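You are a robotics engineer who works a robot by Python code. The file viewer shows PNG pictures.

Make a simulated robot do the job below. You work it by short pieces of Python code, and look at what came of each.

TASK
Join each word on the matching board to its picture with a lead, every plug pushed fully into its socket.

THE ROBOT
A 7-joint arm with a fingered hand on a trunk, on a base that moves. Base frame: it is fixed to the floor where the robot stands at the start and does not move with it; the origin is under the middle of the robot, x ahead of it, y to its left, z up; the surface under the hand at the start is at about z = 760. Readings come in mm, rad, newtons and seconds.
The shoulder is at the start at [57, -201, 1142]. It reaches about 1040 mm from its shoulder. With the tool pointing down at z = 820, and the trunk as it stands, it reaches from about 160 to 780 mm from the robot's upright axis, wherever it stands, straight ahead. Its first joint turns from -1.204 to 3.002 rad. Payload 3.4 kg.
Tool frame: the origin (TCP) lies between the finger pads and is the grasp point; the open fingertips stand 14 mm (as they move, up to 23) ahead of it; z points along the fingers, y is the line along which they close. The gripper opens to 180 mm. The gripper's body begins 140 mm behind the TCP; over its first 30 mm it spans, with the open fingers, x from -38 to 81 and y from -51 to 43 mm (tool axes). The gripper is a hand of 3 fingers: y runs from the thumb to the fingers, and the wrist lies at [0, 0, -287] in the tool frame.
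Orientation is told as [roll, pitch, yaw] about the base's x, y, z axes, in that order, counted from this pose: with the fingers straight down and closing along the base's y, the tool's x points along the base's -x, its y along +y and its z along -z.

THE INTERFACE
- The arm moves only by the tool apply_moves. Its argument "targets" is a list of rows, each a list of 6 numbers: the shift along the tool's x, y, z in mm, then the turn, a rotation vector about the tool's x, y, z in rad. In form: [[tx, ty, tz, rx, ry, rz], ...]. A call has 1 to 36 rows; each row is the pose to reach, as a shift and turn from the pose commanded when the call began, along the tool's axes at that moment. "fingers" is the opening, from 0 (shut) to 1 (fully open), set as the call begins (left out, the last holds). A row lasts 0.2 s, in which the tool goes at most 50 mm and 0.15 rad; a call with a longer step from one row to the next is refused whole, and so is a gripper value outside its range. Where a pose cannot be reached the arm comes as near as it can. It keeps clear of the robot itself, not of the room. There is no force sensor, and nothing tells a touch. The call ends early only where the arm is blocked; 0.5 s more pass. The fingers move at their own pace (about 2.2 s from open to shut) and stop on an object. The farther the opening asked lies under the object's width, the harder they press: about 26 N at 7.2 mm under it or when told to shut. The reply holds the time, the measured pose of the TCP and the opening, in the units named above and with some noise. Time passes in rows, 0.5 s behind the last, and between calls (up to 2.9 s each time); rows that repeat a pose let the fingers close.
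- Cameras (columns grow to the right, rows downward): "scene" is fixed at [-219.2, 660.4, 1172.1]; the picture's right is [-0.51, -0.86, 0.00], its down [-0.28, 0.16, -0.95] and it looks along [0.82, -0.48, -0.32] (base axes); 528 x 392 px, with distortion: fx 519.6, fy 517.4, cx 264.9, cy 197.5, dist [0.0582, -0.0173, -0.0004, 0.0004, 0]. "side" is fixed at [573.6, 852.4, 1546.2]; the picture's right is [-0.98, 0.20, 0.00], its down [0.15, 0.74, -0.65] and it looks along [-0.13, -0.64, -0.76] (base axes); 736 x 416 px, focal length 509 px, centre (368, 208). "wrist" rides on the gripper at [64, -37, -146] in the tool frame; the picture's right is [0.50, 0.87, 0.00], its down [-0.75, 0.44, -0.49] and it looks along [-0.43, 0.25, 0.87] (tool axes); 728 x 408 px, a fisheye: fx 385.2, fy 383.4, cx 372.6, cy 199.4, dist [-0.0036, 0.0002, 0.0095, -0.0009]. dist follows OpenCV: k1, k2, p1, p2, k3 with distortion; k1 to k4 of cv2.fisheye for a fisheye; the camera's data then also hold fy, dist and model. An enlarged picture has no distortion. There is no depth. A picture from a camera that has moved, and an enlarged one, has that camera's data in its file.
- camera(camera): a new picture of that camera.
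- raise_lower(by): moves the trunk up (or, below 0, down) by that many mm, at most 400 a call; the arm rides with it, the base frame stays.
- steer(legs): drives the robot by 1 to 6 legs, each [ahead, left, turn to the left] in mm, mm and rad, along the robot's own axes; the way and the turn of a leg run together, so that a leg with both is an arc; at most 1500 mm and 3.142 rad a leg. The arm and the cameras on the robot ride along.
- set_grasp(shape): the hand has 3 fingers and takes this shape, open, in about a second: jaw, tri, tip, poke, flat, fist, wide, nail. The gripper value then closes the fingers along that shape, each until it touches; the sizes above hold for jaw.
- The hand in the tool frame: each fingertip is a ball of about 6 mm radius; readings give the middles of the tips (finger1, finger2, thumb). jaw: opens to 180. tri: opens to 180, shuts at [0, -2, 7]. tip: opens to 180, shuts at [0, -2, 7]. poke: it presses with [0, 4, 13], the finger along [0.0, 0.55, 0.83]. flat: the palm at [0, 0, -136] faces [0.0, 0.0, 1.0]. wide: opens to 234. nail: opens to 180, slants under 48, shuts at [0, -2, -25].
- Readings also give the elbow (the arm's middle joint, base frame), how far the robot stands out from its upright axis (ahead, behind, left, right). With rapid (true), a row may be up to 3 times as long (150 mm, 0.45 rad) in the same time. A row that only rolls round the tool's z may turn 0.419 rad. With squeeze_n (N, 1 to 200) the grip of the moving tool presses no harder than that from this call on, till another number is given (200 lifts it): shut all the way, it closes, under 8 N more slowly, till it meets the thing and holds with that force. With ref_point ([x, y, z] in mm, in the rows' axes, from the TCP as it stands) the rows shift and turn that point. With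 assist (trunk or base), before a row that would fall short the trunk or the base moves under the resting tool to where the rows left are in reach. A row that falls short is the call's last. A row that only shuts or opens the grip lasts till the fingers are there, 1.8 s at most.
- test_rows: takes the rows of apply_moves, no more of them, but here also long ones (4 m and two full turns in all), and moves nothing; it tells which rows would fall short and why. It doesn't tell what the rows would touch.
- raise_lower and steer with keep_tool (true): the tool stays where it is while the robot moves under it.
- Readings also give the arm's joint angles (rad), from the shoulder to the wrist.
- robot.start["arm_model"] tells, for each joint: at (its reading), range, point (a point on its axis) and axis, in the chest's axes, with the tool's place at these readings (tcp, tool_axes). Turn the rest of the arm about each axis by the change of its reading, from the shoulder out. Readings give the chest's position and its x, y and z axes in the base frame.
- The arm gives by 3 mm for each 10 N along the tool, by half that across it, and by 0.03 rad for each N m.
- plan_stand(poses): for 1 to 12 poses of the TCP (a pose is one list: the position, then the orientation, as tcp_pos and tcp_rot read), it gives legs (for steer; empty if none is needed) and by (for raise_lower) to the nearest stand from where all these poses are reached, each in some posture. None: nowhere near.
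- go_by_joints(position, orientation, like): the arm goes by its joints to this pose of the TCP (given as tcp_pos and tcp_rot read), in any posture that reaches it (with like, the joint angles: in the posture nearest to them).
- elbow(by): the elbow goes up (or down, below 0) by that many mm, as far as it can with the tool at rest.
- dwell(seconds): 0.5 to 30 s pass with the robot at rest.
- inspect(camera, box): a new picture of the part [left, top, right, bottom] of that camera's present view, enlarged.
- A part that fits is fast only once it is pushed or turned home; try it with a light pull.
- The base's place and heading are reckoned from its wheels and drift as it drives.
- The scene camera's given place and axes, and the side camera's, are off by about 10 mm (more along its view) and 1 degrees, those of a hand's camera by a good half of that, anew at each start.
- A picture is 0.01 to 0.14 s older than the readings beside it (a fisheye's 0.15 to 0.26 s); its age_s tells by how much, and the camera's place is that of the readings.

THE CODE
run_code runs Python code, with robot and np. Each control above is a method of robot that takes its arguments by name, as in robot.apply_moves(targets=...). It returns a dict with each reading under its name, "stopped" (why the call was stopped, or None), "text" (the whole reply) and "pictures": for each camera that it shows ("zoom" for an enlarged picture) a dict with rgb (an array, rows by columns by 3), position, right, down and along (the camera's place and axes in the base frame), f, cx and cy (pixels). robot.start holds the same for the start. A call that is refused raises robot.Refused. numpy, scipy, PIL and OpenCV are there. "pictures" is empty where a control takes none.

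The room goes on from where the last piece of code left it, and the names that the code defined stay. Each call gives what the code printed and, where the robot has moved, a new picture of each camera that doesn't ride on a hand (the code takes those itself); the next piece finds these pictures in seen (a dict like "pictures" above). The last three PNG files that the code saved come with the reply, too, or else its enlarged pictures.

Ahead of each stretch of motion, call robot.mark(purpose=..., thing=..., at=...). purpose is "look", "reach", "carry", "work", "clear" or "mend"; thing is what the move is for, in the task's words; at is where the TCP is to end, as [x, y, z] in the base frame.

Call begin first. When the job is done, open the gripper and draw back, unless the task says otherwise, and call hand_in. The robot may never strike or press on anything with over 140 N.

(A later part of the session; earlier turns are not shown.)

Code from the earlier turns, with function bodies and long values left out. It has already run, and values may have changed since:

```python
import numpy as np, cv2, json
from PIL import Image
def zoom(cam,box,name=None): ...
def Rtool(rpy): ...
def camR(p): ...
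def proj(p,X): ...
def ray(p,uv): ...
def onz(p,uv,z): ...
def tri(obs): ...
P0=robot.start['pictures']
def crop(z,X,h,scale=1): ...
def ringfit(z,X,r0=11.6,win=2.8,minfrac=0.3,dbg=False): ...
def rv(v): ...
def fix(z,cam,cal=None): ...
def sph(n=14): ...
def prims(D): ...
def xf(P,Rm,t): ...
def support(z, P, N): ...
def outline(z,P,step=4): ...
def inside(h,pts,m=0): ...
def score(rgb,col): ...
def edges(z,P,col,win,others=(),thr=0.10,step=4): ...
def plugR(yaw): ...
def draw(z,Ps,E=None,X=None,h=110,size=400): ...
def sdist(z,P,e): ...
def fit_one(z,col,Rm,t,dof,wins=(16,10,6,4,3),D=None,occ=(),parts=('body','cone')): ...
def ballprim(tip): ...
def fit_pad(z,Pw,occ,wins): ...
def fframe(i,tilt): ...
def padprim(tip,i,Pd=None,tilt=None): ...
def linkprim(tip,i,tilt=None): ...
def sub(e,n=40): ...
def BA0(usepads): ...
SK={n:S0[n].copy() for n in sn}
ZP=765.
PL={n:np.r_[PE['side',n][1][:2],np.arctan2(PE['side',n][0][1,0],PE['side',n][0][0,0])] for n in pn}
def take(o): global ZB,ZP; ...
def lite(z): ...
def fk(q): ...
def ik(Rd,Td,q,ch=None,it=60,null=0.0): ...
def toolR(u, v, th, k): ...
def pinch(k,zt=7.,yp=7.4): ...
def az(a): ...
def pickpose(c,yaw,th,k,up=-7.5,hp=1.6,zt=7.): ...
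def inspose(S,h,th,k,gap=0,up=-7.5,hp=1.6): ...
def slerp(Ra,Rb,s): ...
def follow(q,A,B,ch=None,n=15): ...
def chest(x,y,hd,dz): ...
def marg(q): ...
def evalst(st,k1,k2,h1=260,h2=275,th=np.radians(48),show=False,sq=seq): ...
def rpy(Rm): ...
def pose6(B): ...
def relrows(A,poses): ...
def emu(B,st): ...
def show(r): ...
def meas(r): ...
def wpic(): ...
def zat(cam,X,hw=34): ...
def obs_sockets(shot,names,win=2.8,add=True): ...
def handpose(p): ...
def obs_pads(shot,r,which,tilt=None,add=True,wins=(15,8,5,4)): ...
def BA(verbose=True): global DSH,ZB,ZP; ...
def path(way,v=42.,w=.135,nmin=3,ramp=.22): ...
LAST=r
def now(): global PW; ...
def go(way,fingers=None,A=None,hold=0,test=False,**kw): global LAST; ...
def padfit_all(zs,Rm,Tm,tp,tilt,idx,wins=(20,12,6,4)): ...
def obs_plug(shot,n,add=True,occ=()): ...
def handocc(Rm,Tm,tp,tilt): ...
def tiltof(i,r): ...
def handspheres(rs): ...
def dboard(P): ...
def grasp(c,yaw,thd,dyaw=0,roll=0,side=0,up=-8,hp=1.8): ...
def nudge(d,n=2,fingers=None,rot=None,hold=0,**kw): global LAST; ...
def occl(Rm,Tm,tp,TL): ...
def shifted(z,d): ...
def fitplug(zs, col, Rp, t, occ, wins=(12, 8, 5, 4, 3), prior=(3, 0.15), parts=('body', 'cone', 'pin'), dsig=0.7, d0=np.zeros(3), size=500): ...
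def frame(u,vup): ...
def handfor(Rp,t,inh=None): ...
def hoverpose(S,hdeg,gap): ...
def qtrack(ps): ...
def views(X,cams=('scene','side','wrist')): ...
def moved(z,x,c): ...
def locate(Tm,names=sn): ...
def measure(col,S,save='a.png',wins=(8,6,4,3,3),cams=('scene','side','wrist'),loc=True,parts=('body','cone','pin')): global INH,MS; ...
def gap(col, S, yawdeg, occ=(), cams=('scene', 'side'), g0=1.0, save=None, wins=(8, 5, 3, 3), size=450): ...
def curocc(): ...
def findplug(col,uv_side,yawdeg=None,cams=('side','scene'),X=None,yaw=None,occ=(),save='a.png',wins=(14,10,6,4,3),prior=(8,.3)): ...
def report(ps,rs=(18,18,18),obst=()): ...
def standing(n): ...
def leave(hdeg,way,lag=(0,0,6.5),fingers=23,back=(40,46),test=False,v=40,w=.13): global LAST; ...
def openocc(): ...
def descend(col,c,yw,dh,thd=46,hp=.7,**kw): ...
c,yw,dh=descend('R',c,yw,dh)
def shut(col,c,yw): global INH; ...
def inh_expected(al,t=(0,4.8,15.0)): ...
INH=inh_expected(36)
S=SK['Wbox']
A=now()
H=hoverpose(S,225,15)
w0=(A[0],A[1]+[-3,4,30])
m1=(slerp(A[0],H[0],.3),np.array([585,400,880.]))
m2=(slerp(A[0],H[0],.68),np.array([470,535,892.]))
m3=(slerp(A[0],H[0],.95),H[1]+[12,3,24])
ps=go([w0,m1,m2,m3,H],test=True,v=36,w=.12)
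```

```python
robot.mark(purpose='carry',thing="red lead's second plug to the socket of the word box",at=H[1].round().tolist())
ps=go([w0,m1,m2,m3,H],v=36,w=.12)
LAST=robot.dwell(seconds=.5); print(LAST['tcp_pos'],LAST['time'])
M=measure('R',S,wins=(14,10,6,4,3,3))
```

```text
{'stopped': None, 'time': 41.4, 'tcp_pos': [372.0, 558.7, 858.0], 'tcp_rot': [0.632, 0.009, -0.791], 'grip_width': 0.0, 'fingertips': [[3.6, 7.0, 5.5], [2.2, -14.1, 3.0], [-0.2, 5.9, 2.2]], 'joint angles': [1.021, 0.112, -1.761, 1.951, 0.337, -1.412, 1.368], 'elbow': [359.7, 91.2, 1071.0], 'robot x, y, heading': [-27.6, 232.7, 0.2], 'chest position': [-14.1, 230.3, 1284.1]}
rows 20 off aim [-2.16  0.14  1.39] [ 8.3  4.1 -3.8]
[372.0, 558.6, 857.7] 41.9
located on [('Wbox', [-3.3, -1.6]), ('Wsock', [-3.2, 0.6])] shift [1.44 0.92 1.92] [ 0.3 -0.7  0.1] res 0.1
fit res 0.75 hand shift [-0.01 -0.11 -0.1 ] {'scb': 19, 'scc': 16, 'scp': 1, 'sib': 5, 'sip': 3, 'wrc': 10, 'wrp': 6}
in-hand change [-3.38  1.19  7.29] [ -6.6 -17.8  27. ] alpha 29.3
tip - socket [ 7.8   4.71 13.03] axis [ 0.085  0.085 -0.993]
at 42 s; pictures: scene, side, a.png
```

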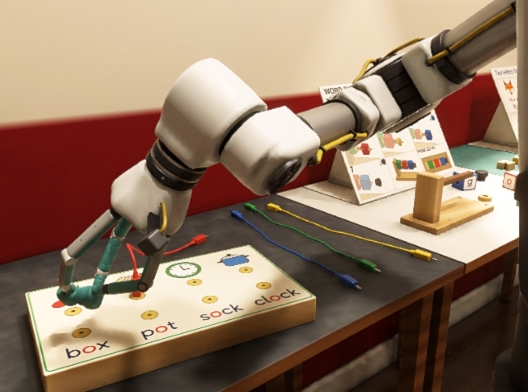

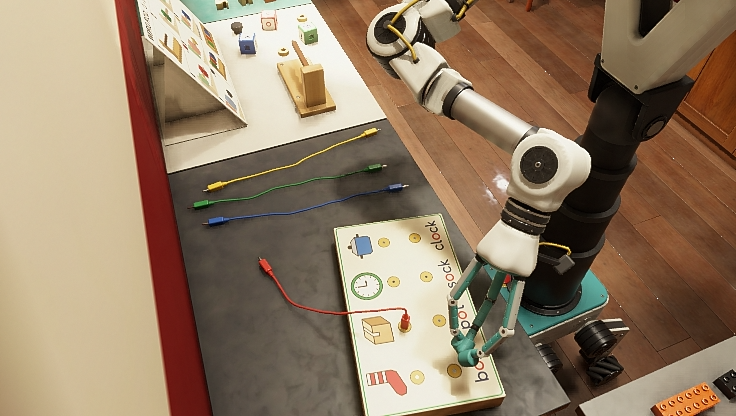

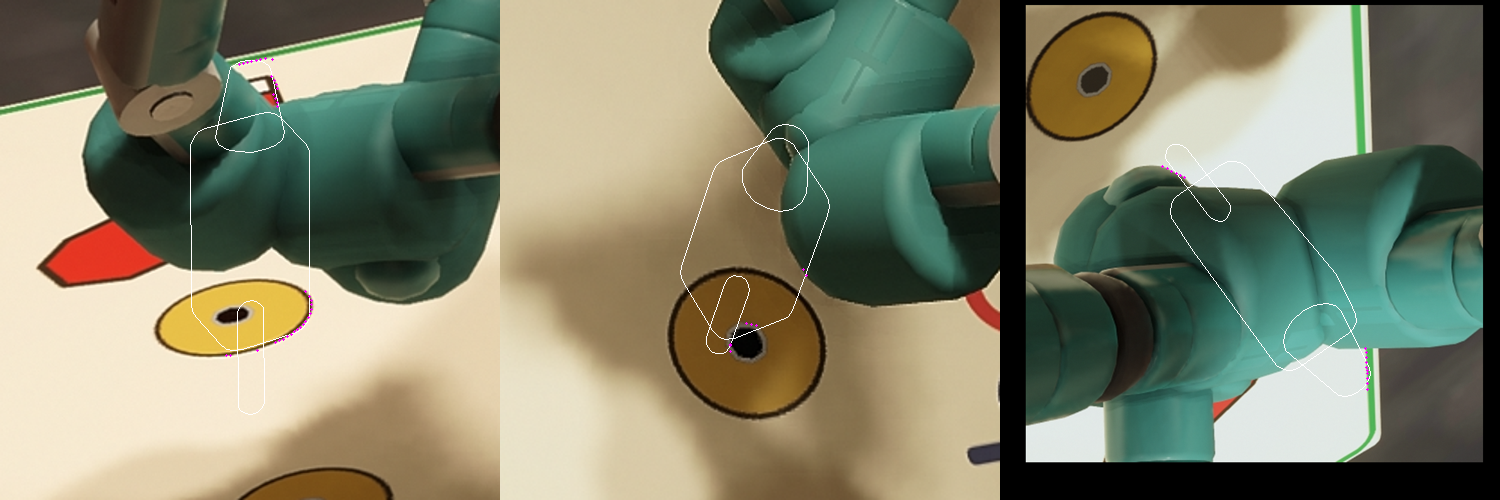

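```python
e_=onz(fix(P0['side'],'side'),[(260,259),(272,273)],ZP); d=e_[0]-e_[1]
c,yw,_=findplug('R',(266,266),np.degrees(np.arctan2(d[1],d[0])))
gap('R',SK['Pbox'],244,save='b.png',g0=.3)
for thd in (50,54,57,60):
    G=grasp(c,yw,thd,hp=.9); Hs=xf(handspheres((18,18,18)),*G)
    print(thd,'board',dboard(Hs).min().round(1),'table',((Hs[:,2]-Hs[:,3])[[0,4,8,13,17,26]]-760).round(1),'Pbox',(np.linalg.norm(Hs[:,None,:3]-standing('Pbox')[None,:,:3],axis=2)-Hs[:,3:]).min().round(0))
    A=now(); pre=(G[0],G[1]+[0,0,24]-5*az(yw))
    m1=(slerp(A[0],G[0],.2),np.array([420,500,925.])); m2=(slerp(A[0],G[0],.85),pre[1]+[-35,32,65])
    ps=go([m1,m2,pre,G],test=True); qtrack(ps)
```

```text
plug [653.8 293.5 766.7] yaw -65.2 hand shift [0. 0. 0.] res 0.57 {'sib': 92, 'sip': 26, 'sic': 20, 'scb': 86, 'scp': 19, 'scc': 17}
gap 0.15 yaw 246.0 lean [-0.7 -1.1] [ 0.55 -0.08] res 0.57 {'scb': 81, 'scc': 35, 'sib': 132, 'sic': 9}
50 board 40.0 table [-0.1  4.   6.5 20.2 30.8 82.1] Pbox 112.0
NOT MOVED 18 would fall short: row 17, 18 (row 17: joint 2 at its end (1 is at the shoulder); short by 14.0 mm and 0.0 rad; the last pose is in reach with the trunk moved by -150.0 mm; with assist the robot looks for a place from which the rows are in reach)
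fingertips at the last pose, as now bent (base frame): [[650.0, 301.0, 770.0], [656.0, 291.0, 788.0], [652.0, 304.0, 773.0]]
q end [ 1.3  -0.34 -2.56  0.63  1.58 -1.5  -0.64] min margin 0.0 elbow [ 342.  246. 1158.] wrist [558. 476. 968.]
54 board 39.0 table [-0.1  2.8  4.3 16.4 25.5 73.7] Pbox 99.0
NOT MOVED 18 would fall short: row 16, 17, 18 (row 16: joint 2 at its end (1 is at the shoulder); short by 13.0 mm and 0.035 rad; the last pose is in reach with the trunk moved by -150.0 mm; with assist the robot looks for a place from which the rows are in reach)
fingertips at the last pose, as now bent (base frame): [[650.0, 301.0, 770.0], [655.0, 292.0, 788.0], [652.0, 304.0, 773.0]]
q end [ 1.27 -0.34 -2.56  0.61  1.54 -1.56 -0.63] min margin 0.01 elbow [ 338.  244. 1147.] wrist [556. 472. 956.]
57 board 38.4 table [-0.2  2.   2.6 13.5 21.4 67.1] Pbox 91.0
NOT MOVED 18 would fall short: row 16, 17, 18 (row 16: joint 2 at its end (1 is at the shoulder); short by 28.0 mm and 0.087 rad; the last pose is in reach with the trunk moved by -150.0 mm; with assist the robot looks for a place from which the rows are in reach)
fingertips at the last pose, as now bent (base frame): [[650.0, 301.0, 769.0], [655.0, 293.0, 789.0], [652.0, 305.0, 773.0]]
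q end [ 1.24 -0.34 -2.56  0.57  1.5  -1.61 -0.63] min margin 0.01 elbow [ 332.  244. 1136.] wrist [554. 470. 947.]
60 board 37.9 table [-0.2  1.1  1.  10.6 17.3 60.4] Pbox 84.0
NOT MOVED 19 would fall short: row 16, 17, 18, 19 (row 16: joint 2 at its end (1 is at the shoulder); short by 6.0 mm and 0.035 rad; the last pose is in reach with the trunk moved by -200.0 mm; with assist the robot looks for a place from which the rows are in reach)
fingertips at the last pose, as now bent (base frame): [[650.0, 301.0, 769.0], [654.0, 294.0, 789.0], [652.0, 305.0, 772.0]]
q end [ 1.08 -0.4  -2.57  0.24  1.45 -1.63 -0.78] min margin 0.0 elbow [ 293.  258. 1091.] wrist [559. 461. 937.]
at 42 s; pictures: scene, side, a.png, b.png
```

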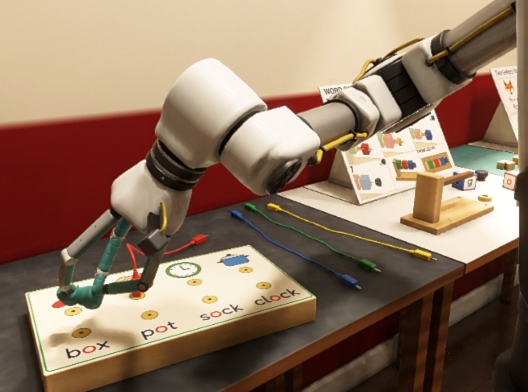

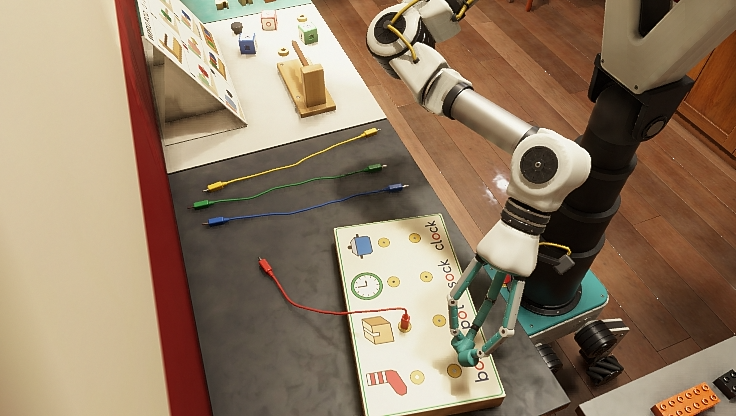

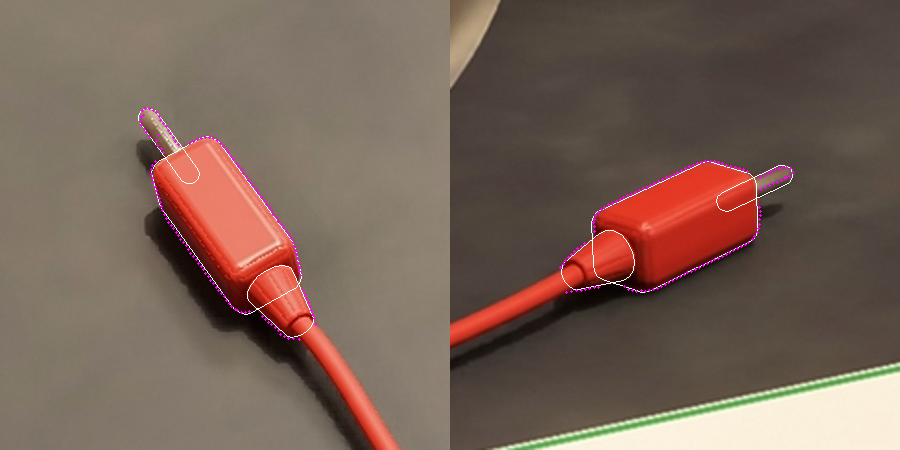

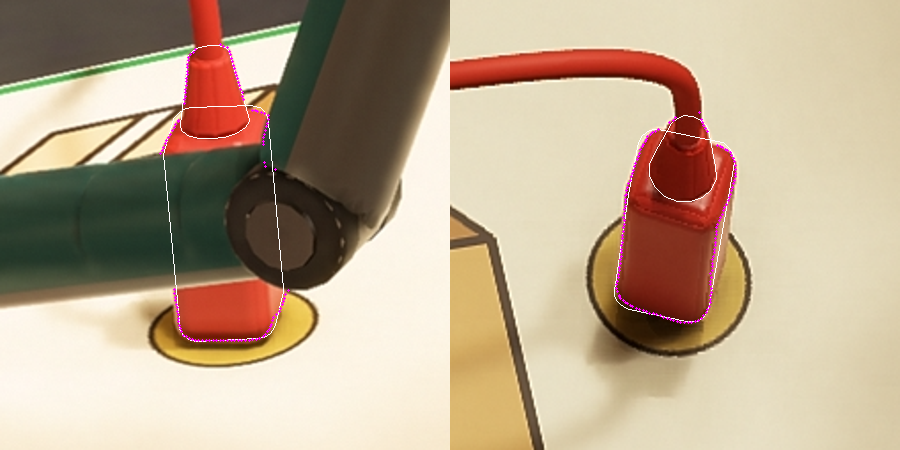

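```python
def chest2(dz):
    s=-dz/140; pit=.021+s*(.127-.021); Rz=rv([0,0,.2])
    return Rz@rv([0,pit,0]),np.array([-27.5,232.7,0])+Rz@np.array([13+s*30,-4,1283+dz])
INH=inh_expected(28)
tt=57
plan=[('Rf',grasp(c,yw,tt)),('Wbox',hoverpose(SK['Wbox'],225,0)),('Bn',grasp(np.r_[PL['Bn'][:2],ZP],PL['Bn'][2],tt)),('Wsock',hoverpose(SK['Wsock'],235,0)),('Bf',grasp([640,235,ZP],-.75,tt)),('Psock',hoverpose(SK['Psock'],310,0)),
 ('Gn',grasp(np.r_[PL['Gn'][:2],ZP],PL['Gn'][2],tt)),('Wclock',hoverpose(SK['Wclock'],245,0)),('Gf',grasp([655,170,ZP],-.6,tt)),('Pclock',hoverpose(SK['Pclock'],315,0)),
 ('Yn',grasp(np.r_[PL['Yn'][:2],ZP],PL['Yn'][2],tt)),('Ppot',hoverpose(SK['Ppot'],260,0)),('Yf',grasp([670,130,ZP],-.7,tt)),('Wpot',hoverpose(SK['Wpot'],225,0))]
for dz in (-60,-100,-140):
    ch=chest2(dz); q=np.array(LAST['joint angles']); A=now(); print('dz',dz)
    for nm,B in plan:
        q,wo,e,p=follow(q,A,B,ch,n=8); A=B; print('  ',nm,q.round(2),round(wo,1),round(e,1),'margin',marg(q).min().round(2),'elbow',p[3].round(0),'wrist',p[5].round(0))
```

```text
dz -60
   Rf [ 1.18 -0.32 -1.92  0.53  0.79 -1.82 -0.78] 0.0 0.0 margin 0.08 elbow [ 334.  250. 1057.] wrist [548. 521. 935.]
   Wbox [ 1.34  0.06 -1.79  2.    0.72 -1.42  1.46] 0.0 0.0 margin 0.46 elbow [ 413.  122. 1103.] wrist [ 279.  463. 1094.]
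   Bn [ 1.35  0.58 -1.77  1.39  2.21 -1.76  0.94] 0.0 0.0 margin 0.25 elbow [ 409.  -75. 1121.] wrist [623. 158. 935.]
   Wsock [ 1.18  0.57 -1.72  2.43  0.58 -1.4   1.14] 0.0 0.0 margin 0.08 elbow [ 388.  -78. 1068.] wrist [ 294.  275. 1094.]
   Bf [ 1.39  0.14 -2.14  1.53  0.75 -1.82 -0.55] 0.0 0.0 margin 0.19 elbow [ 422.   86. 1112.] wrist [457. 406. 935.]
   Psock [ 1.35  0.11 -1.48  1.44  1.63 -1.24 -0.81] 0.0 0.0 margin 0.51 elbow [ 421.  103. 1117.] wrist [ 534.  453. 1094.]
   Gn [ 1.4   0.6  -1.87  1.29  2.19 -1.83  0.76] 0.0 0.0 margin 0.18 elbow [ 409.  -85. 1135.] wrist [652. 105. 935.]
   Wclock [ 1.07  0.9  -1.61  2.51  0.64 -1.24  0.77] 36.8 37.2 margin 0.0 elbow [ 329. -190. 1079.] wrist [ 327.  176. 1085.]
   Gf [ 1.24  0.43 -1.98  1.71  0.37 -1.81 -0.77] 0.0 0.0 margin 0.2 elbow [ 405.  -24. 1072.] wrist [448. 312. 935.]
   Pclock [ 1.34  0.53 -1.48  1.82  1.7  -1.27 -0.93] 0.0 0.0 margin 0.69 elbow [ 415.  -56. 1125.] wrist [ 539.  290. 1094.]
   Yn [ 1.47  0.75 -2.02  1.43  2.07 -1.84  0.56] 0.0 0.0 margin 0.17 elbow [ 392. -136. 1158.] wrist [629.  35. 935.]
   Ppot [ 1.13  0.92 -1.48  2.37  1.02 -1.09  0.26] 0.0 0.0 margin 0.15 elbow [ 334. -197. 1101.] wrist [ 408.  163. 1094.]
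   Yf [ 1.25  0.46 -1.96  1.66  0.42 -1.8  -0.75] 0.0 0.0 margin 0.21 elbow [ 404.  -36. 1077.] wrist [478. 291. 935.]
   Wpot [ 1.29  0.27 -1.79  2.23  0.63 -1.47  1.45] 0.0 0.0 margin 0.28 elbow [ 417.   39. 1088.] wrist [ 277.  377. 1094.]
dz -100
   Rf [ 1.38 -0.21 -2.02  0.87  1.01 -1.92 -0.63] 0.0 0.0 margin 0.09 elbow [ 386.  217. 1064.] wrist [548. 521. 935.]
   Wbox [ 1.51  0.05 -1.8   2.07  0.83 -1.41  1.54] 0.0 0.0 margin 0.45 elbow [ 433.  131. 1116.] wrist [ 279.  463. 1094.]
   Bn [ 1.45  0.63 -1.78  1.5   2.26 -1.76  1.01] 0.0 0.0 margin 0.24 elbow [ 416.  -93. 1106.] wrist [623. 158. 935.]
   Wsock [ 1.36  0.57 -1.75  2.5   0.69 -1.4   1.23] 0.0 0.0 margin 0.01 elbow [ 417.  -70. 1075.] wrist [ 294.  275. 1094.]
   Bf [ 1.57  0.13 -2.22  1.66  0.9  -1.81 -0.46] 0.0 0.0 margin 0.2 elbow [ 442.   94. 1128.] wrist [457. 406. 935.]
   Psock [ 1.45  0.13 -1.47  1.51  1.68 -1.26 -0.75] 0.0 0.0 margin 0.54 elbow [ 437.   98. 1103.] wrist [ 534.  453. 1094.]
   Gn [ 1.51  0.66 -1.88  1.41  2.25 -1.83  0.82] 0.0 0.0 margin 0.17 elbow [ 415. -104. 1123.] wrist [652. 105. 935.]
   Wclock [ 1.21  0.92 -1.6   2.51  0.74 -1.28  0.83] 107.5 106.8 margin 0.0 elbow [ 348. -192. 1068.] wrist [ 355.  175. 1073.]
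   Gf [ 1.45  0.43 -2.1   1.84  0.52 -1.83 -0.67] 18.0 0.0 margin 0.18 elbow [ 432.  -20. 1088.] wrist [448. 312. 935.]
   Pclock [ 1.45  0.55 -1.48  1.88  1.76 -1.28 -0.88] 0.0 0.0 margin 0.63 elbow [ 428.  -61. 1112.] wrist [ 539.  290. 1094.]
   Yn [ 1.59  0.8  -2.05  1.55  2.12 -1.86  0.61] 0.0 0.0 margin 0.15 elbow [ 394. -153. 1147.] wrist [629.  35. 935.]
   Ppot [ 1.27  0.95 -1.49  2.43  1.1  -1.12  0.31] 0.0 0.0 margin 0.08 elbow [ 349. -200. 1088.] wrist [ 408.  163. 1094.]
   Yf [ 1.45  0.47 -2.08  1.8   0.56 -1.82 -0.67] 0.0 0.0 margin 0.19 elbow [ 429.  -36. 1090.] wrist [478. 291. 935.]
   Wpot [ 1.48  0.26 -1.81  2.3   0.76 -1.45  1.55] 0.0 0.0 margin 0.21 elbow [ 441.   50. 1106.] wrist [ 277.  377. 1094.]
dz -140
   Rf [ 1.57 -0.18 -2.12  1.06  1.23 -1.92 -0.52] 0.0 0.0 margin 0.09 elbow [ 414.  210. 1080.] wrist [548. 521. 935.]
   Wbox [ 1.68  0.04 -1.78  2.12  0.95 -1.39  1.6 ] 0.0 0.0 margin 0.4 elbow [ 446.  137. 1128.] wrist [ 279.  463. 1094.]
   Bn [ 1.55  0.68 -1.78  1.6   2.32 -1.77  1.07] 0.0 0.0 margin 0.24 elbow [ 423. -107. 1090.] wrist [623. 158. 935.]
   Wsock [ 1.54  0.56 -1.75  2.51  0.81 -1.4   1.31] 41.8 41.1 margin 0.0 elbow [ 438.  -63. 1083.] wrist [ 311.  281. 1089.]
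   Bf [ 1.74  0.12 -2.26  1.77  1.03 -1.79 -0.41] 0.0 0.0 margin 0.22 elbow [ 453.  100. 1140.] wrist [457. 406. 935.]
   Psock [ 1.55  0.15 -1.47  1.57  1.74 -1.27 -0.7 ] 0.0 0.0 margin 0.55 elbow [ 451.   94. 1090.] wrist [ 534.  453. 1094.]
   Gn [ 1.62  0.71 -1.9   1.51  2.3  -1.85  0.88] 0.0 0.0 margin 0.16 elbow [ 420. -119. 1109.] wrist [652. 105. 935.]
   Wclock [ 1.37  0.95 -1.59  2.51  0.87 -1.3   0.87] 169.5 167.5 margin 0.0 elbow [ 363. -196. 1062.] wrist [ 383.  170. 1071.]
   Gf [ 1.64  0.42 -2.19  1.95  0.66 -1.82 -0.59] 63.1 0.0 margin 0.18 elbow [ 451.  -14. 1103.] wrist [448. 312. 935.]
   Pclock [ 1.56  0.57 -1.48  1.93  1.83 -1.29 -0.84] 0.0 0.0 margin 0.58 elbow [ 439.  -65. 1099.] wrist [ 539.  290. 1094.]
   Yn [ 1.72  0.85 -2.07  1.65  2.17 -1.88  0.66] 0.0 0.0 margin 0.12 elbow [ 395. -167. 1134.] wrist [629.  35. 935.]
   Ppot [ 1.42  0.97 -1.49  2.49  1.2  -1.14  0.35] 0.0 0.0 margin 0.02 elbow [ 362. -202. 1077.] wrist [ 408.  163. 1094.]
   Yf [ 1.63  0.47 -2.17  1.91  0.68 -1.82 -0.6 ] 0.0 0.0 margin 0.18 elbow [ 447.  -33. 1102.] wrist [478. 291. 935.]
   Wpot [ 1.66  0.24 -1.81  2.36  0.88 -1.43  1.62] 0.0 0.0 margin 0.16 elbow [ 457.   58. 1122.] wrist [ 277.  377. 1094.]
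at 42 s; pictures: none, as the robot has not moved
```

```python
G=grasp(c,yw,56,hp=.9); pre=(G[0],G[1]+[0,0,24]-5*az(yw))
robot.mark(purpose='mend',thing="red lead's second plug, which slipped out",at=pre[1].round().tolist())
LAST=robot.raise_lower(by=-80,keep_tool=True); show(LAST)
A=now()
m1=(slerp(A[0],G[0],.2),np.array([425,515,918.])); m2=(slerp(A[0],G[0],.85),pre[1]+[-40,38,70])
ps=go([m1,m2,pre,G],test=True); qtrack(ps); report(ps,obst=[('Pbox',np.vstack([standing('Pbox'),[[*(SK['Pbox']+[15,-5,62]),4]]]))])
```

```text
{'stopped': None, 'time': 43.9, 'tcp_pos': [372.4, 558.3, 858.1], 'tcp_rot': [0.632, 0.009, -0.789], 'grip_width': 0.0, 'fingertips': [[3.6, 7.0, 5.5], [2.2, -14.1, 3.0], [-0.2, 5.9, 2.2]], 'joint angles': [1.141, 0.087, -1.651, 2.096, 0.459, -1.587, 1.363], 'elbow': [385.4, 106.8, 1014.4], 'robot x, y, heading': [-27.5, 232.7, 0.2], 'chest position': [-1.8, 233.4, 1201.5]}
NOT MOVED 18 every row is in reach
fingertips at the last pose, as now bent (base frame): [[648.0, 301.0, 770.0], [652.0, 293.0, 789.0], [649.0, 305.0, 773.0]]
q end [ 1.38 -0.28 -2.22  0.77  1.21 -1.78 -0.63] min margin 0.12 elbow [ 368.  237. 1091.] wrist [550. 518. 938.]
[377. 554. 861.] board 38 table 78 Pbox 65
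[387. 546. 879.] board 57 table 97 Pbox 67
[404. 533. 904.] board 83 table 123 Pbox 64
[422. 517. 918.] board 99 table 139 Pbox 54
[442. 500. 918.] board 100 table 140 Pbox 39
[463. 481. 916.] board 100 table 140 Pbox 36
[485. 461. 913.] board 96 table 136 Pbox 36
[507. 441. 909.] board 91 table 131 Pbox 45
[528. 420. 903.] board 84 table 124 Pbox 52
[548. 401. 897.] board 79 table 118 Pbox 67
[567. 384. 891.] board 77 table 111 Pbox 74
[584. 367. 883.] board 75 table 103 Pbox 82
[599. 353. 876.] board 71 table 96 Pbox 94
[614. 339. 867.] board 69 table 87 Pbox 108
[632. 323. 843.] board 59 table 65 Pbox 102
[646. 309. 810.] board 41 table 32 Pbox 91
[649. 303. 786.] board 38 table 8 Pbox 77
[650. 302. 778.] board 39 table -0 Pbox 72
at 44 s; pictures: scene, side
```

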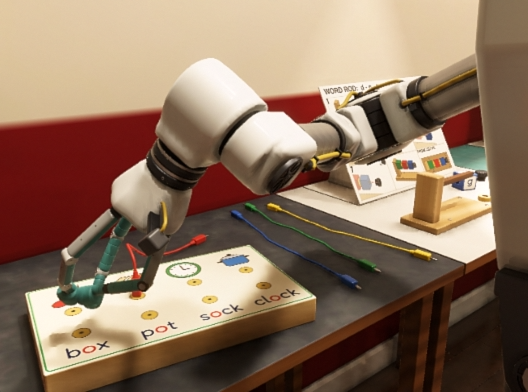

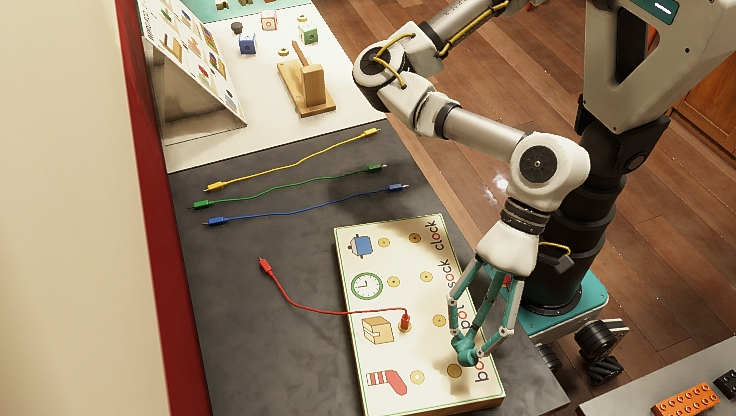

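```python
ps=go([m1,m2,pre],fingers=23)
c,yw,dh=findplug('R',None,X=c,yaw=yw,cams=('side','scene','wrist'),occ=openocc())
```

```text
{'stopped': None, 'time': 47.8, 'tcp_pos': [648.2, 308.6, 803.5], 'tcp_rot': [-0.978, 0.002, 0.438], 'grip_width': 21.9, 'fingertips': [[15.0, 9.1, 7.7], [-15.4, 8.3, 7.0], [0.0, -18.0, 7.4]], 'joint angles': [1.477, -0.267, -2.255, 0.89, 1.309, -1.794, -0.574], 'elbow': [378.7, 233.0, 1124.7], 'robot x, y, heading': [-27.5, 232.7, 0.2], 'chest position': [-0.6, 235.9, 1203.7]}
rows 17 off aim [0.42 0.82 0.46] [-0.7  1.8  2.6]
plug [653.6 293.8 766.7] yaw -65.2 hand shift [-0.99  0.07  1.83] res 0.56 {'sib': 70, 'sip': 26, 'sic': 22, 'scp': 10, 'scc': 16, 'wrb': 60, 'wrp': 23, 'wrc': 25}
at 48 s; pictures: scene, side, a.png
```

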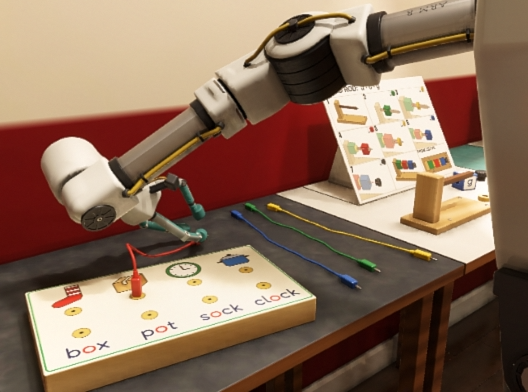

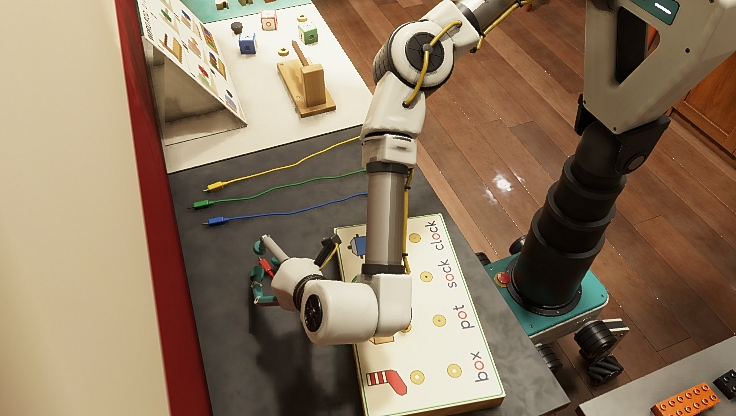

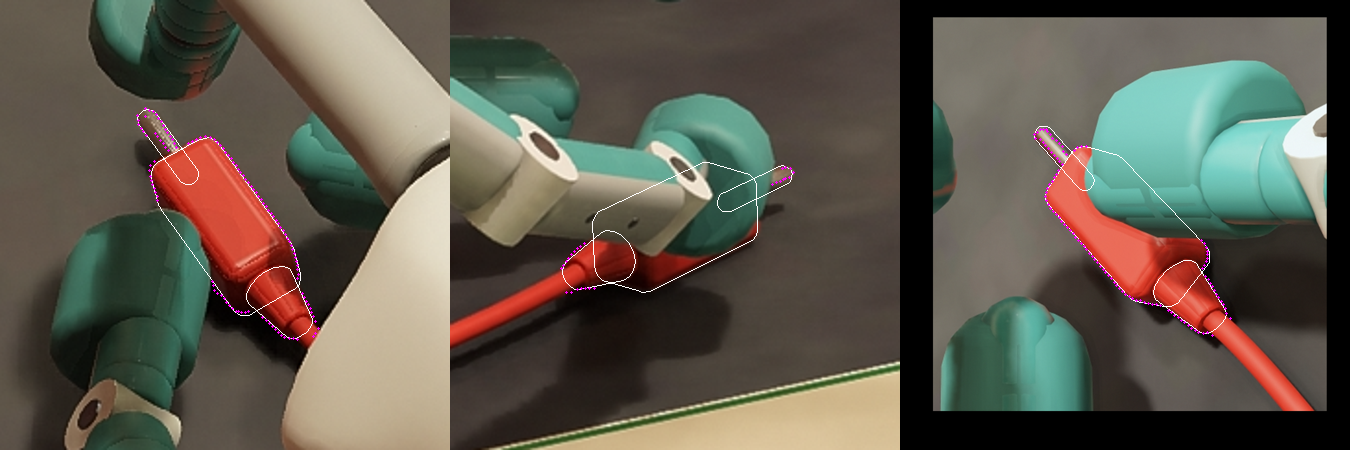

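```python
c,yw,dh=descend('R',c,yw,dh-[0,0,.7],thd=56,hp=.9)
def look3(c,save='a.png',half=42):
    ims=[]
    for cam,z in views(c): ims.append(draw(z,[],None,c,int(half*z['f']/((c-z['position'])@z['along'])),500))
    Image.fromarray(np.hstack(ims)).save(save)
```

```text
{'stopped': None, 'time': 49.4, 'tcp_pos': [651.2, 303.8, 778.0], 'tcp_rot': [-0.979, -0.001, 0.437], 'grip_width': 22.2, 'fingertips': [[14.7, 8.2, 6.1], [-15.3, 8.3, 7.4], [0.0, -18.0, 7.4]], 'joint angles': [1.386, -0.271, -2.206, 0.794, 1.199, -1.791, -0.614], 'elbow': [374.1, 237.0, 1094.9], 'robot x, y, heading': [-27.5, 232.7, 0.2], 'chest position': [-1.0, 235.9, 1204.0]}
rows 6 off aim [-0.55  1.66  1.1 ] [-2.2  0.5  2.4]
plug [653.7 293.5 766.7] yaw -65.2 hand shift [-0.33  0.23  1.31] res 0.55 {'sib': 70, 'sic': 20, 'scb': 42, 'scp': 19, 'scc': 4, 'wrb': 73, 'wrp': 20, 'wrc': 24}
tips in plug frame
 [[-11.  -13.9   2.1]
 [-10.1  16.1   1.2]
 [  4.6   0.9  23.1]]
at 49 s; pictures: scene, side, a.png
```

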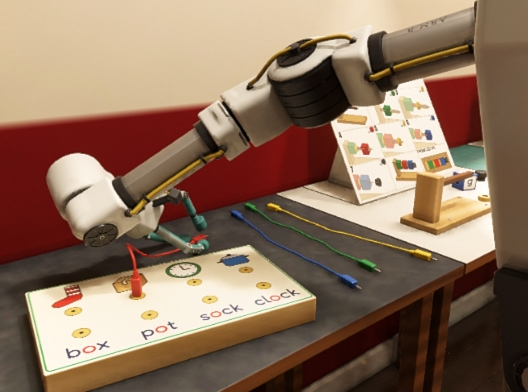

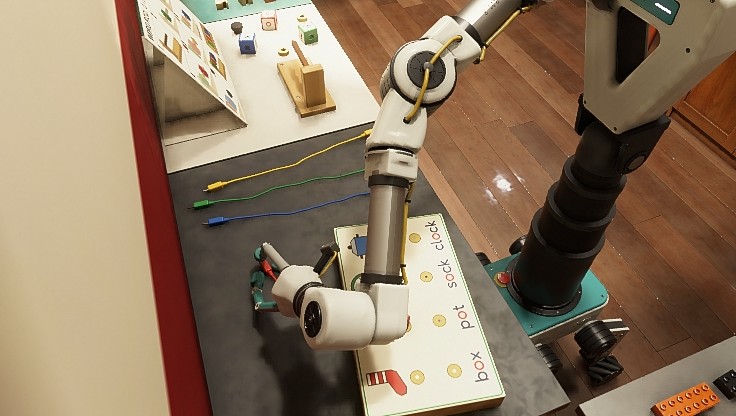

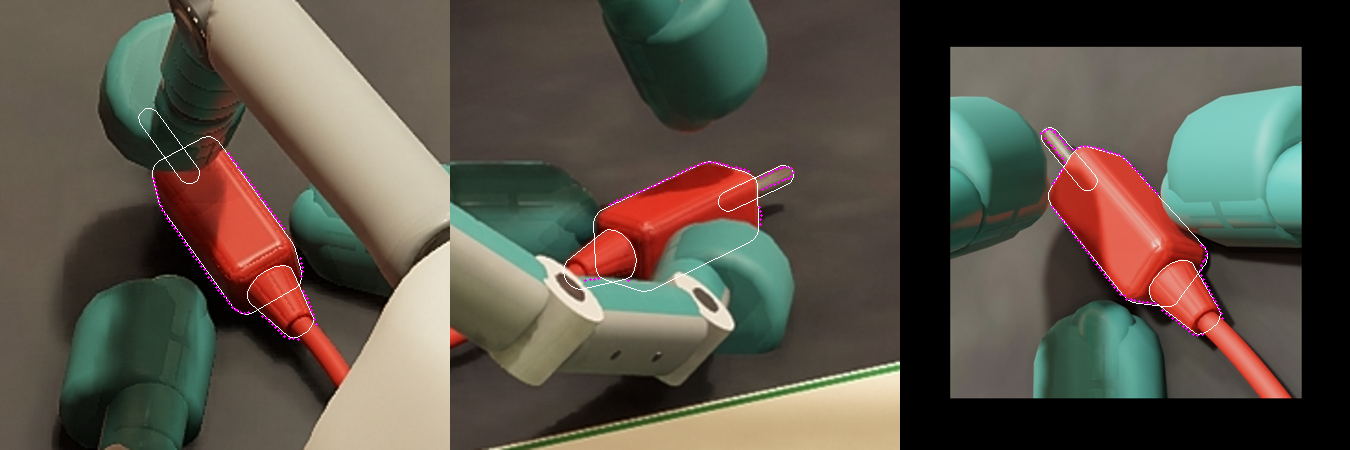

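```python
Rp=plugR(yw)
B=nudge(Rp@np.array([2.5,-.9,-1.5]),n=1)
print(((np.array(LAST['fingertips'])@B[0].T+B[1]+dh-c)@Rp).round(1))
B=nudge([0,0,0],n=1,fingers=11)
print(((np.array(LAST['fingertips'])@B[0].T+B[1]+dh-c)@Rp).round(1))
look3(c)
```

```text
None 50.3 moved [ 0.87 -3.68 -0.18] [ 2.2 -0.6 -6.3] asked [ 0.23 -2.65 -1.5 ] grip 21.6 [[14.7, 8.2, 6.1], [-15.3, 8.3, 7.4], [0.0, -18.0, 7.4]]
[[ -7.4 -14.6   1.9]
 [ -6.3  15.4   1. ]
 [  8.4   0.   22.8]]
None 51.5 moved [ 0.13  0.79 -3.97] [ 0.1  2.6 -1.2] asked [0. 0. 0.] grip 11.4 [[12.1, 6.1, 7.7], [-12.2, 6.0, 7.8], [0.4, -11.7, 6.9]]
[[ -5.6 -11.6  -1.2]
 [ -5.4  12.7  -1.3]
 [  3.8   0.1  13.9]]
at 52 s; pictures: scene, side, a.png
```

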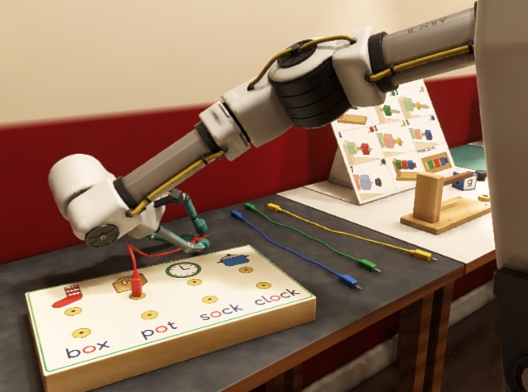

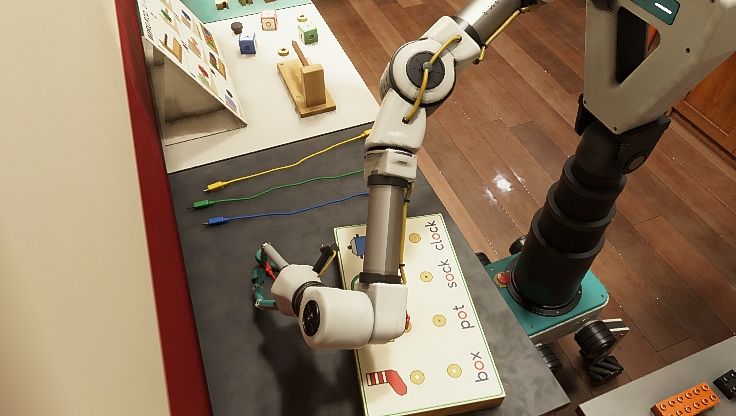

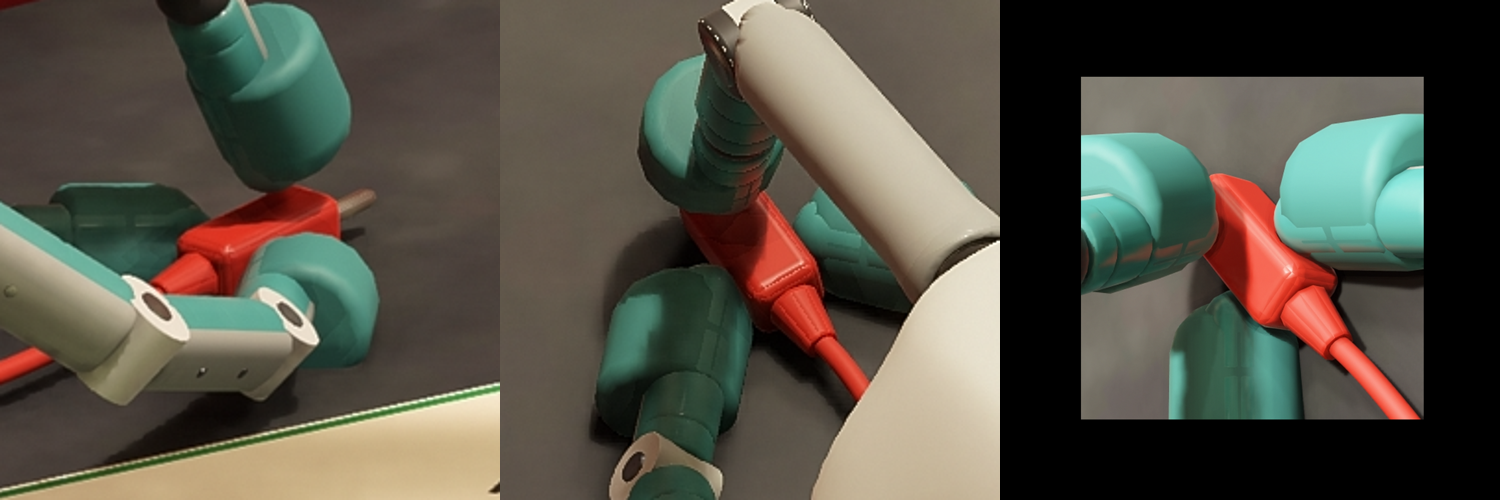

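```python
B=nudge([0,0,0],n=1,fingers=6.5)
print(((np.array(LAST['fingertips'])@B[0].T+B[1]+dh-c)@Rp).round(1))
look3(c,'b.png')
INH=(B[0].T@Rp,B[0].T@(c-B[1]-dh)); print(INH)
tpz=np.array(LAST['fingertips'])
if tpz[0,0]-tpz[1,0]>20 and tpz[2,1]<-5:
    robot.mark(purpose='carry',thing="red lead's second plug",at=(B[1]+[-10,14,55]).round().tolist())
    ps=go([(B[0],B[1]+[-2,3,22]),(B[0],B[1]+[-10,14,55])],v=18)
    look3(now()[1]+15*az(yw)-[0,0,12])
```

```text
None 53.4 moved [-1.7  -2.55  2.82] [-0.9 -0.6  0.4] asked [0. 0. 0.] grip 10.8 [[10.2, 2.7, 7.7], [-9.9, 2.8, 6.6], [-0.2, -5.1, 3.8]]
[[ -2.1 -12.3   4.4]
 [ -3.    7.8   4.9]
 [ -0.9  -1.9  13. ]]
(array([[-0.004, -1.   ,  0.002],
       [-0.559,  0.   , -0.829],
       [ 0.829, -0.004, -0.559]]), array([-2.127,  5.188, 11.819]))
{'stopped': None, 'time': 55.2, 'tcp_pos': [640.6, 314.2, 828.8], 'tcp_rot': [-0.975, 0.003, 0.429], 'grip_width': 9.6, 'fingertips': [[9.6, 4.0, 7.0], [-10.7, 3.4, 6.8], [0.3, -4.5, 5.8]], 'joint angles': [1.484, -0.225, -2.121, 0.958, 1.218, -1.895, -0.569], 'elbow': [387.9, 223.6, 1130.7], 'robot x, y, heading': [-27.5, 232.7, 0.2], 'chest position': [-0.3, 234.5, 1203.2]}
rows 6 off aim [ 1.43  0.8  -0.29] [-1.2 -1.3 -1.7]
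at 55 s; pictures: scene, side, b.png, a.png
```

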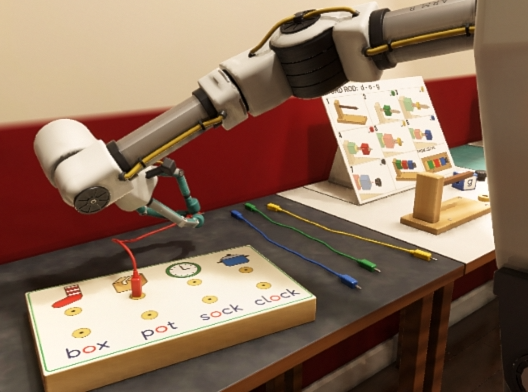

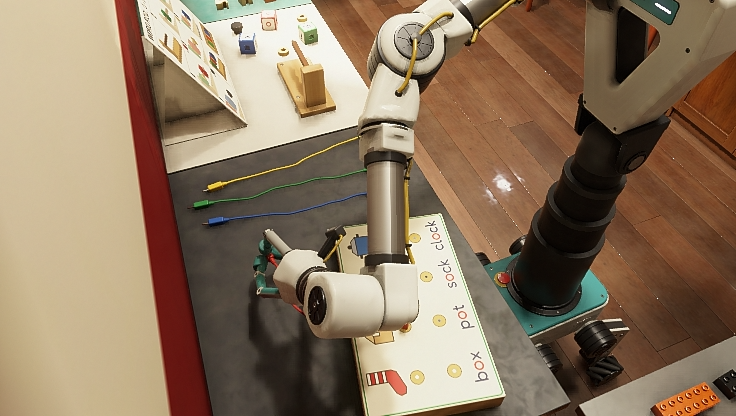

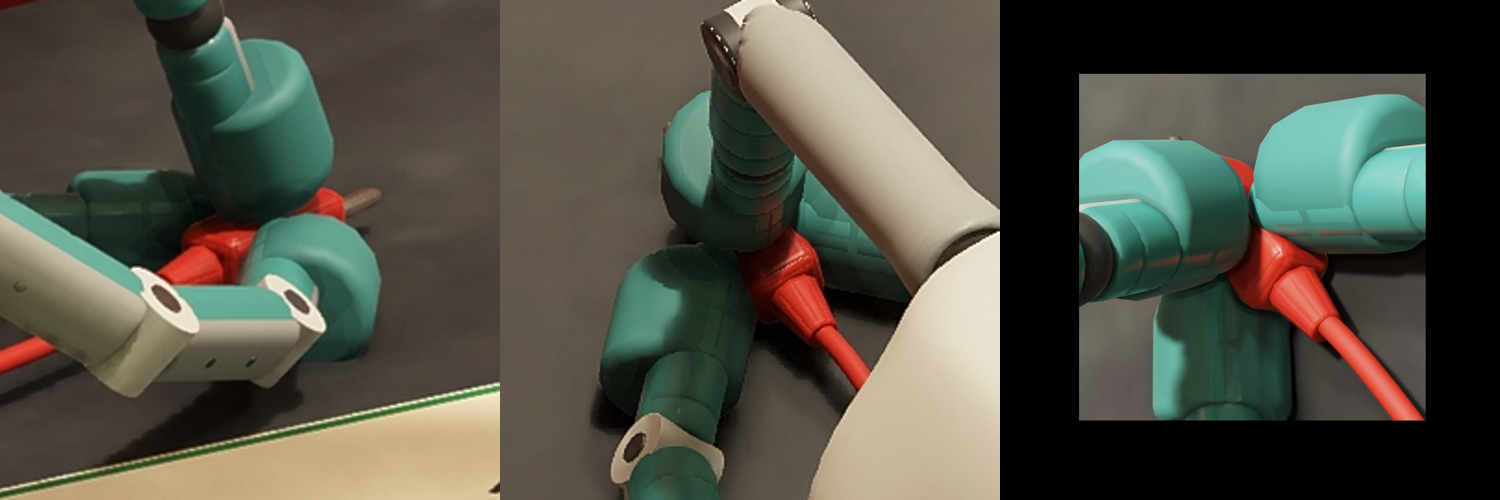

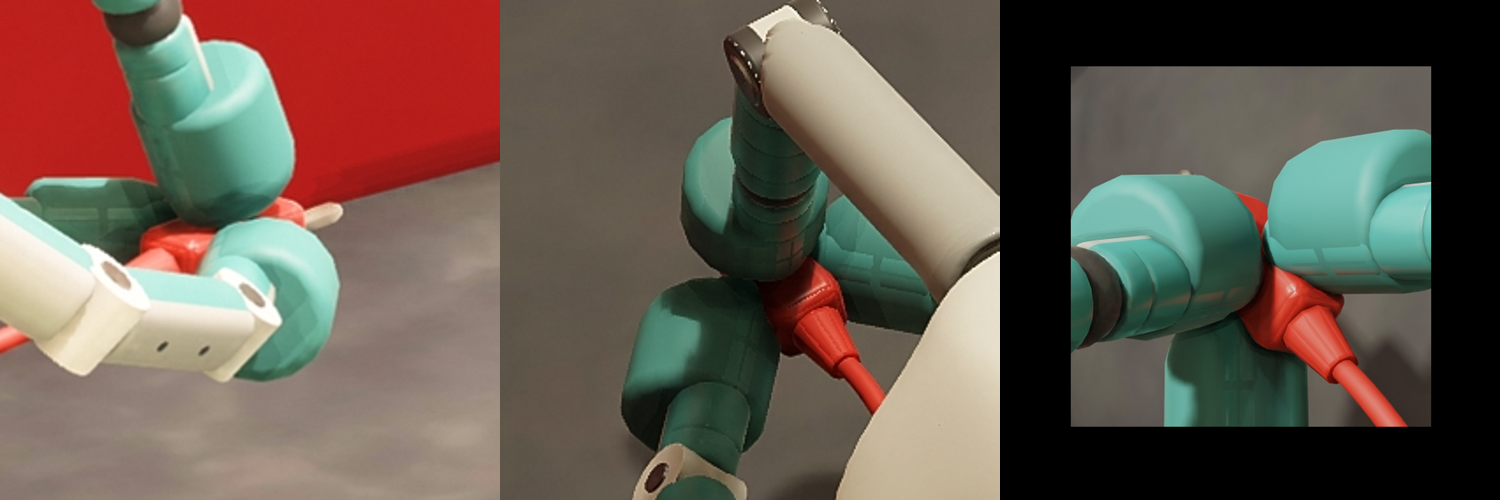

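```python
INH=inh_expected(31,(0,6,11))
M=measure('R',None,wins=(12,8,6,4,3,3),loc=False)
print(INH); print('tips in plug frame',((np.array(LAST['fingertips'])-INH[1])@INH[0]).round(1))
```

```text
fit res 0.31 hand shift [-0.39 -0.52 -1.49] {'scb': 2, 'scp': 23, 'sib': 23, 'sic': 22, 'wrb': 23, 'wrc': 30}
in-hand change [-0.14 -2.95  0.77] [  1.8   5.9 -12. ] alpha 32.6
(array([[-0.023, -0.973, -0.229],
       [-0.539,  0.205, -0.817],
       [ 0.842,  0.105, -0.529]]), array([-0.137,  3.046, 11.775]))
tips in plug frame [[-4.8 -9.8 -0.5]
 [-4.1  9.8  4.8]
 [-1.  -2.6  9.2]]
at 55 s; pictures: a.png
```

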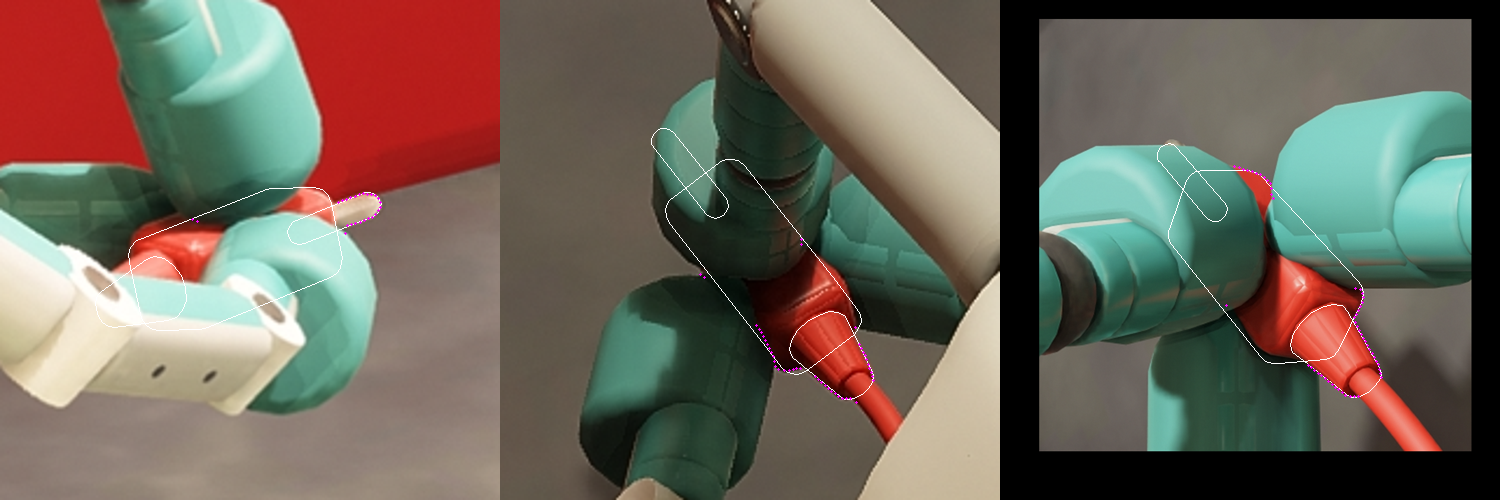

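```python
INH=inh_expected(32,(0,4.2,11.8))
S=SK['Wbox']; A=now(); H=hoverpose(S,230,12)
m1=(slerp(A[0],H[0],.28),np.array([585,405,882.])); m2=(slerp(A[0],H[0],.68),np.array([470,538,890.])); m3=(slerp(A[0],H[0],.95),H[1]+[12,3,24])
ps=path([A,m1,m2,m3,H],v=36,w=.12); qtrack(ps)
Hs=[xf(handspheres((15,15,8)),*p) for p in ps]; ob=np.vstack([standing('Pbox'),[[*(SK['Pbox']+[15,-5,62]),4]]])
print(min((np.linalg.norm(h[:,None,:3]-ob[None,:,:3],axis=2)-h[:,3:]).min() for h in Hs))
robot.mark(purpose='carry',thing="red lead's second plug to the socket of the word box",at=H[1].round().tolist())
ps=go([m1,m2,m3,H],v=36,w=.12)
LAST=robot.dwell(seconds=.5); print(LAST['tcp_pos'],LAST['time'])
M=measure('R',S,wins=(12,8,6,4,3,3))
```

```text
q end [ 1.4   0.11 -1.8   2.08  0.68 -1.36  1.43] min margin 0.1 elbow [ 424.  106. 1105.] wrist [ 278.  442. 1092.]
50.822213942131164
{'stopped': None, 'time': 60.4, 'tcp_pos': [375.1, 557.5, 846.9], 'tcp_rot': [0.559, 0.002, -0.689], 'grip_width': 8.3, 'fingertips': [[9.6, 2.7, 7.5], [-9.7, 2.5, 6.3], [0.2, -5.4, 5.3]], 'joint angles': [1.333, 0.112, -1.756, 2.082, 0.653, -1.412, 1.377], 'elbow': [417.0, 103.3, 1082.5], 'robot x, y, heading': [-27.6, 232.7, 0.2], 'chest position': [-0.7, 233.8, 1202.4]}
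rows 18 off aim [-0.29 -1.48 -1.87] [-0.6  1.3  9.8]
[375.0, 557.5, 846.9] 60.9
located on [('Wbox', [-0.4, -0.2]), ('Wsock', [-0.3, 0.1]), ('Pclock', [-0.7, 0.4]), ('Ppot', [-0.7, 0.9])] shift [0.1  0.14 0.14] [-1.1 -2.6 -1.6] res 0.5
fit res 0.52 hand shift [0.   1.12 1.76] {'scb': 10, 'scc': 16, 'scp': 28, 'sib': 56, 'sip': 2, 'wrb': 22, 'wrc': 30}
in-hand change [-0.67 -1.69  2.66] [ 2.1  2.8 -4. ] alpha 34.1
tip - socket [-0.58 -1.45  8.88] axis [-0.025 -0.029 -0.999]
at 61 s; pictures: scene, side, a.png
```

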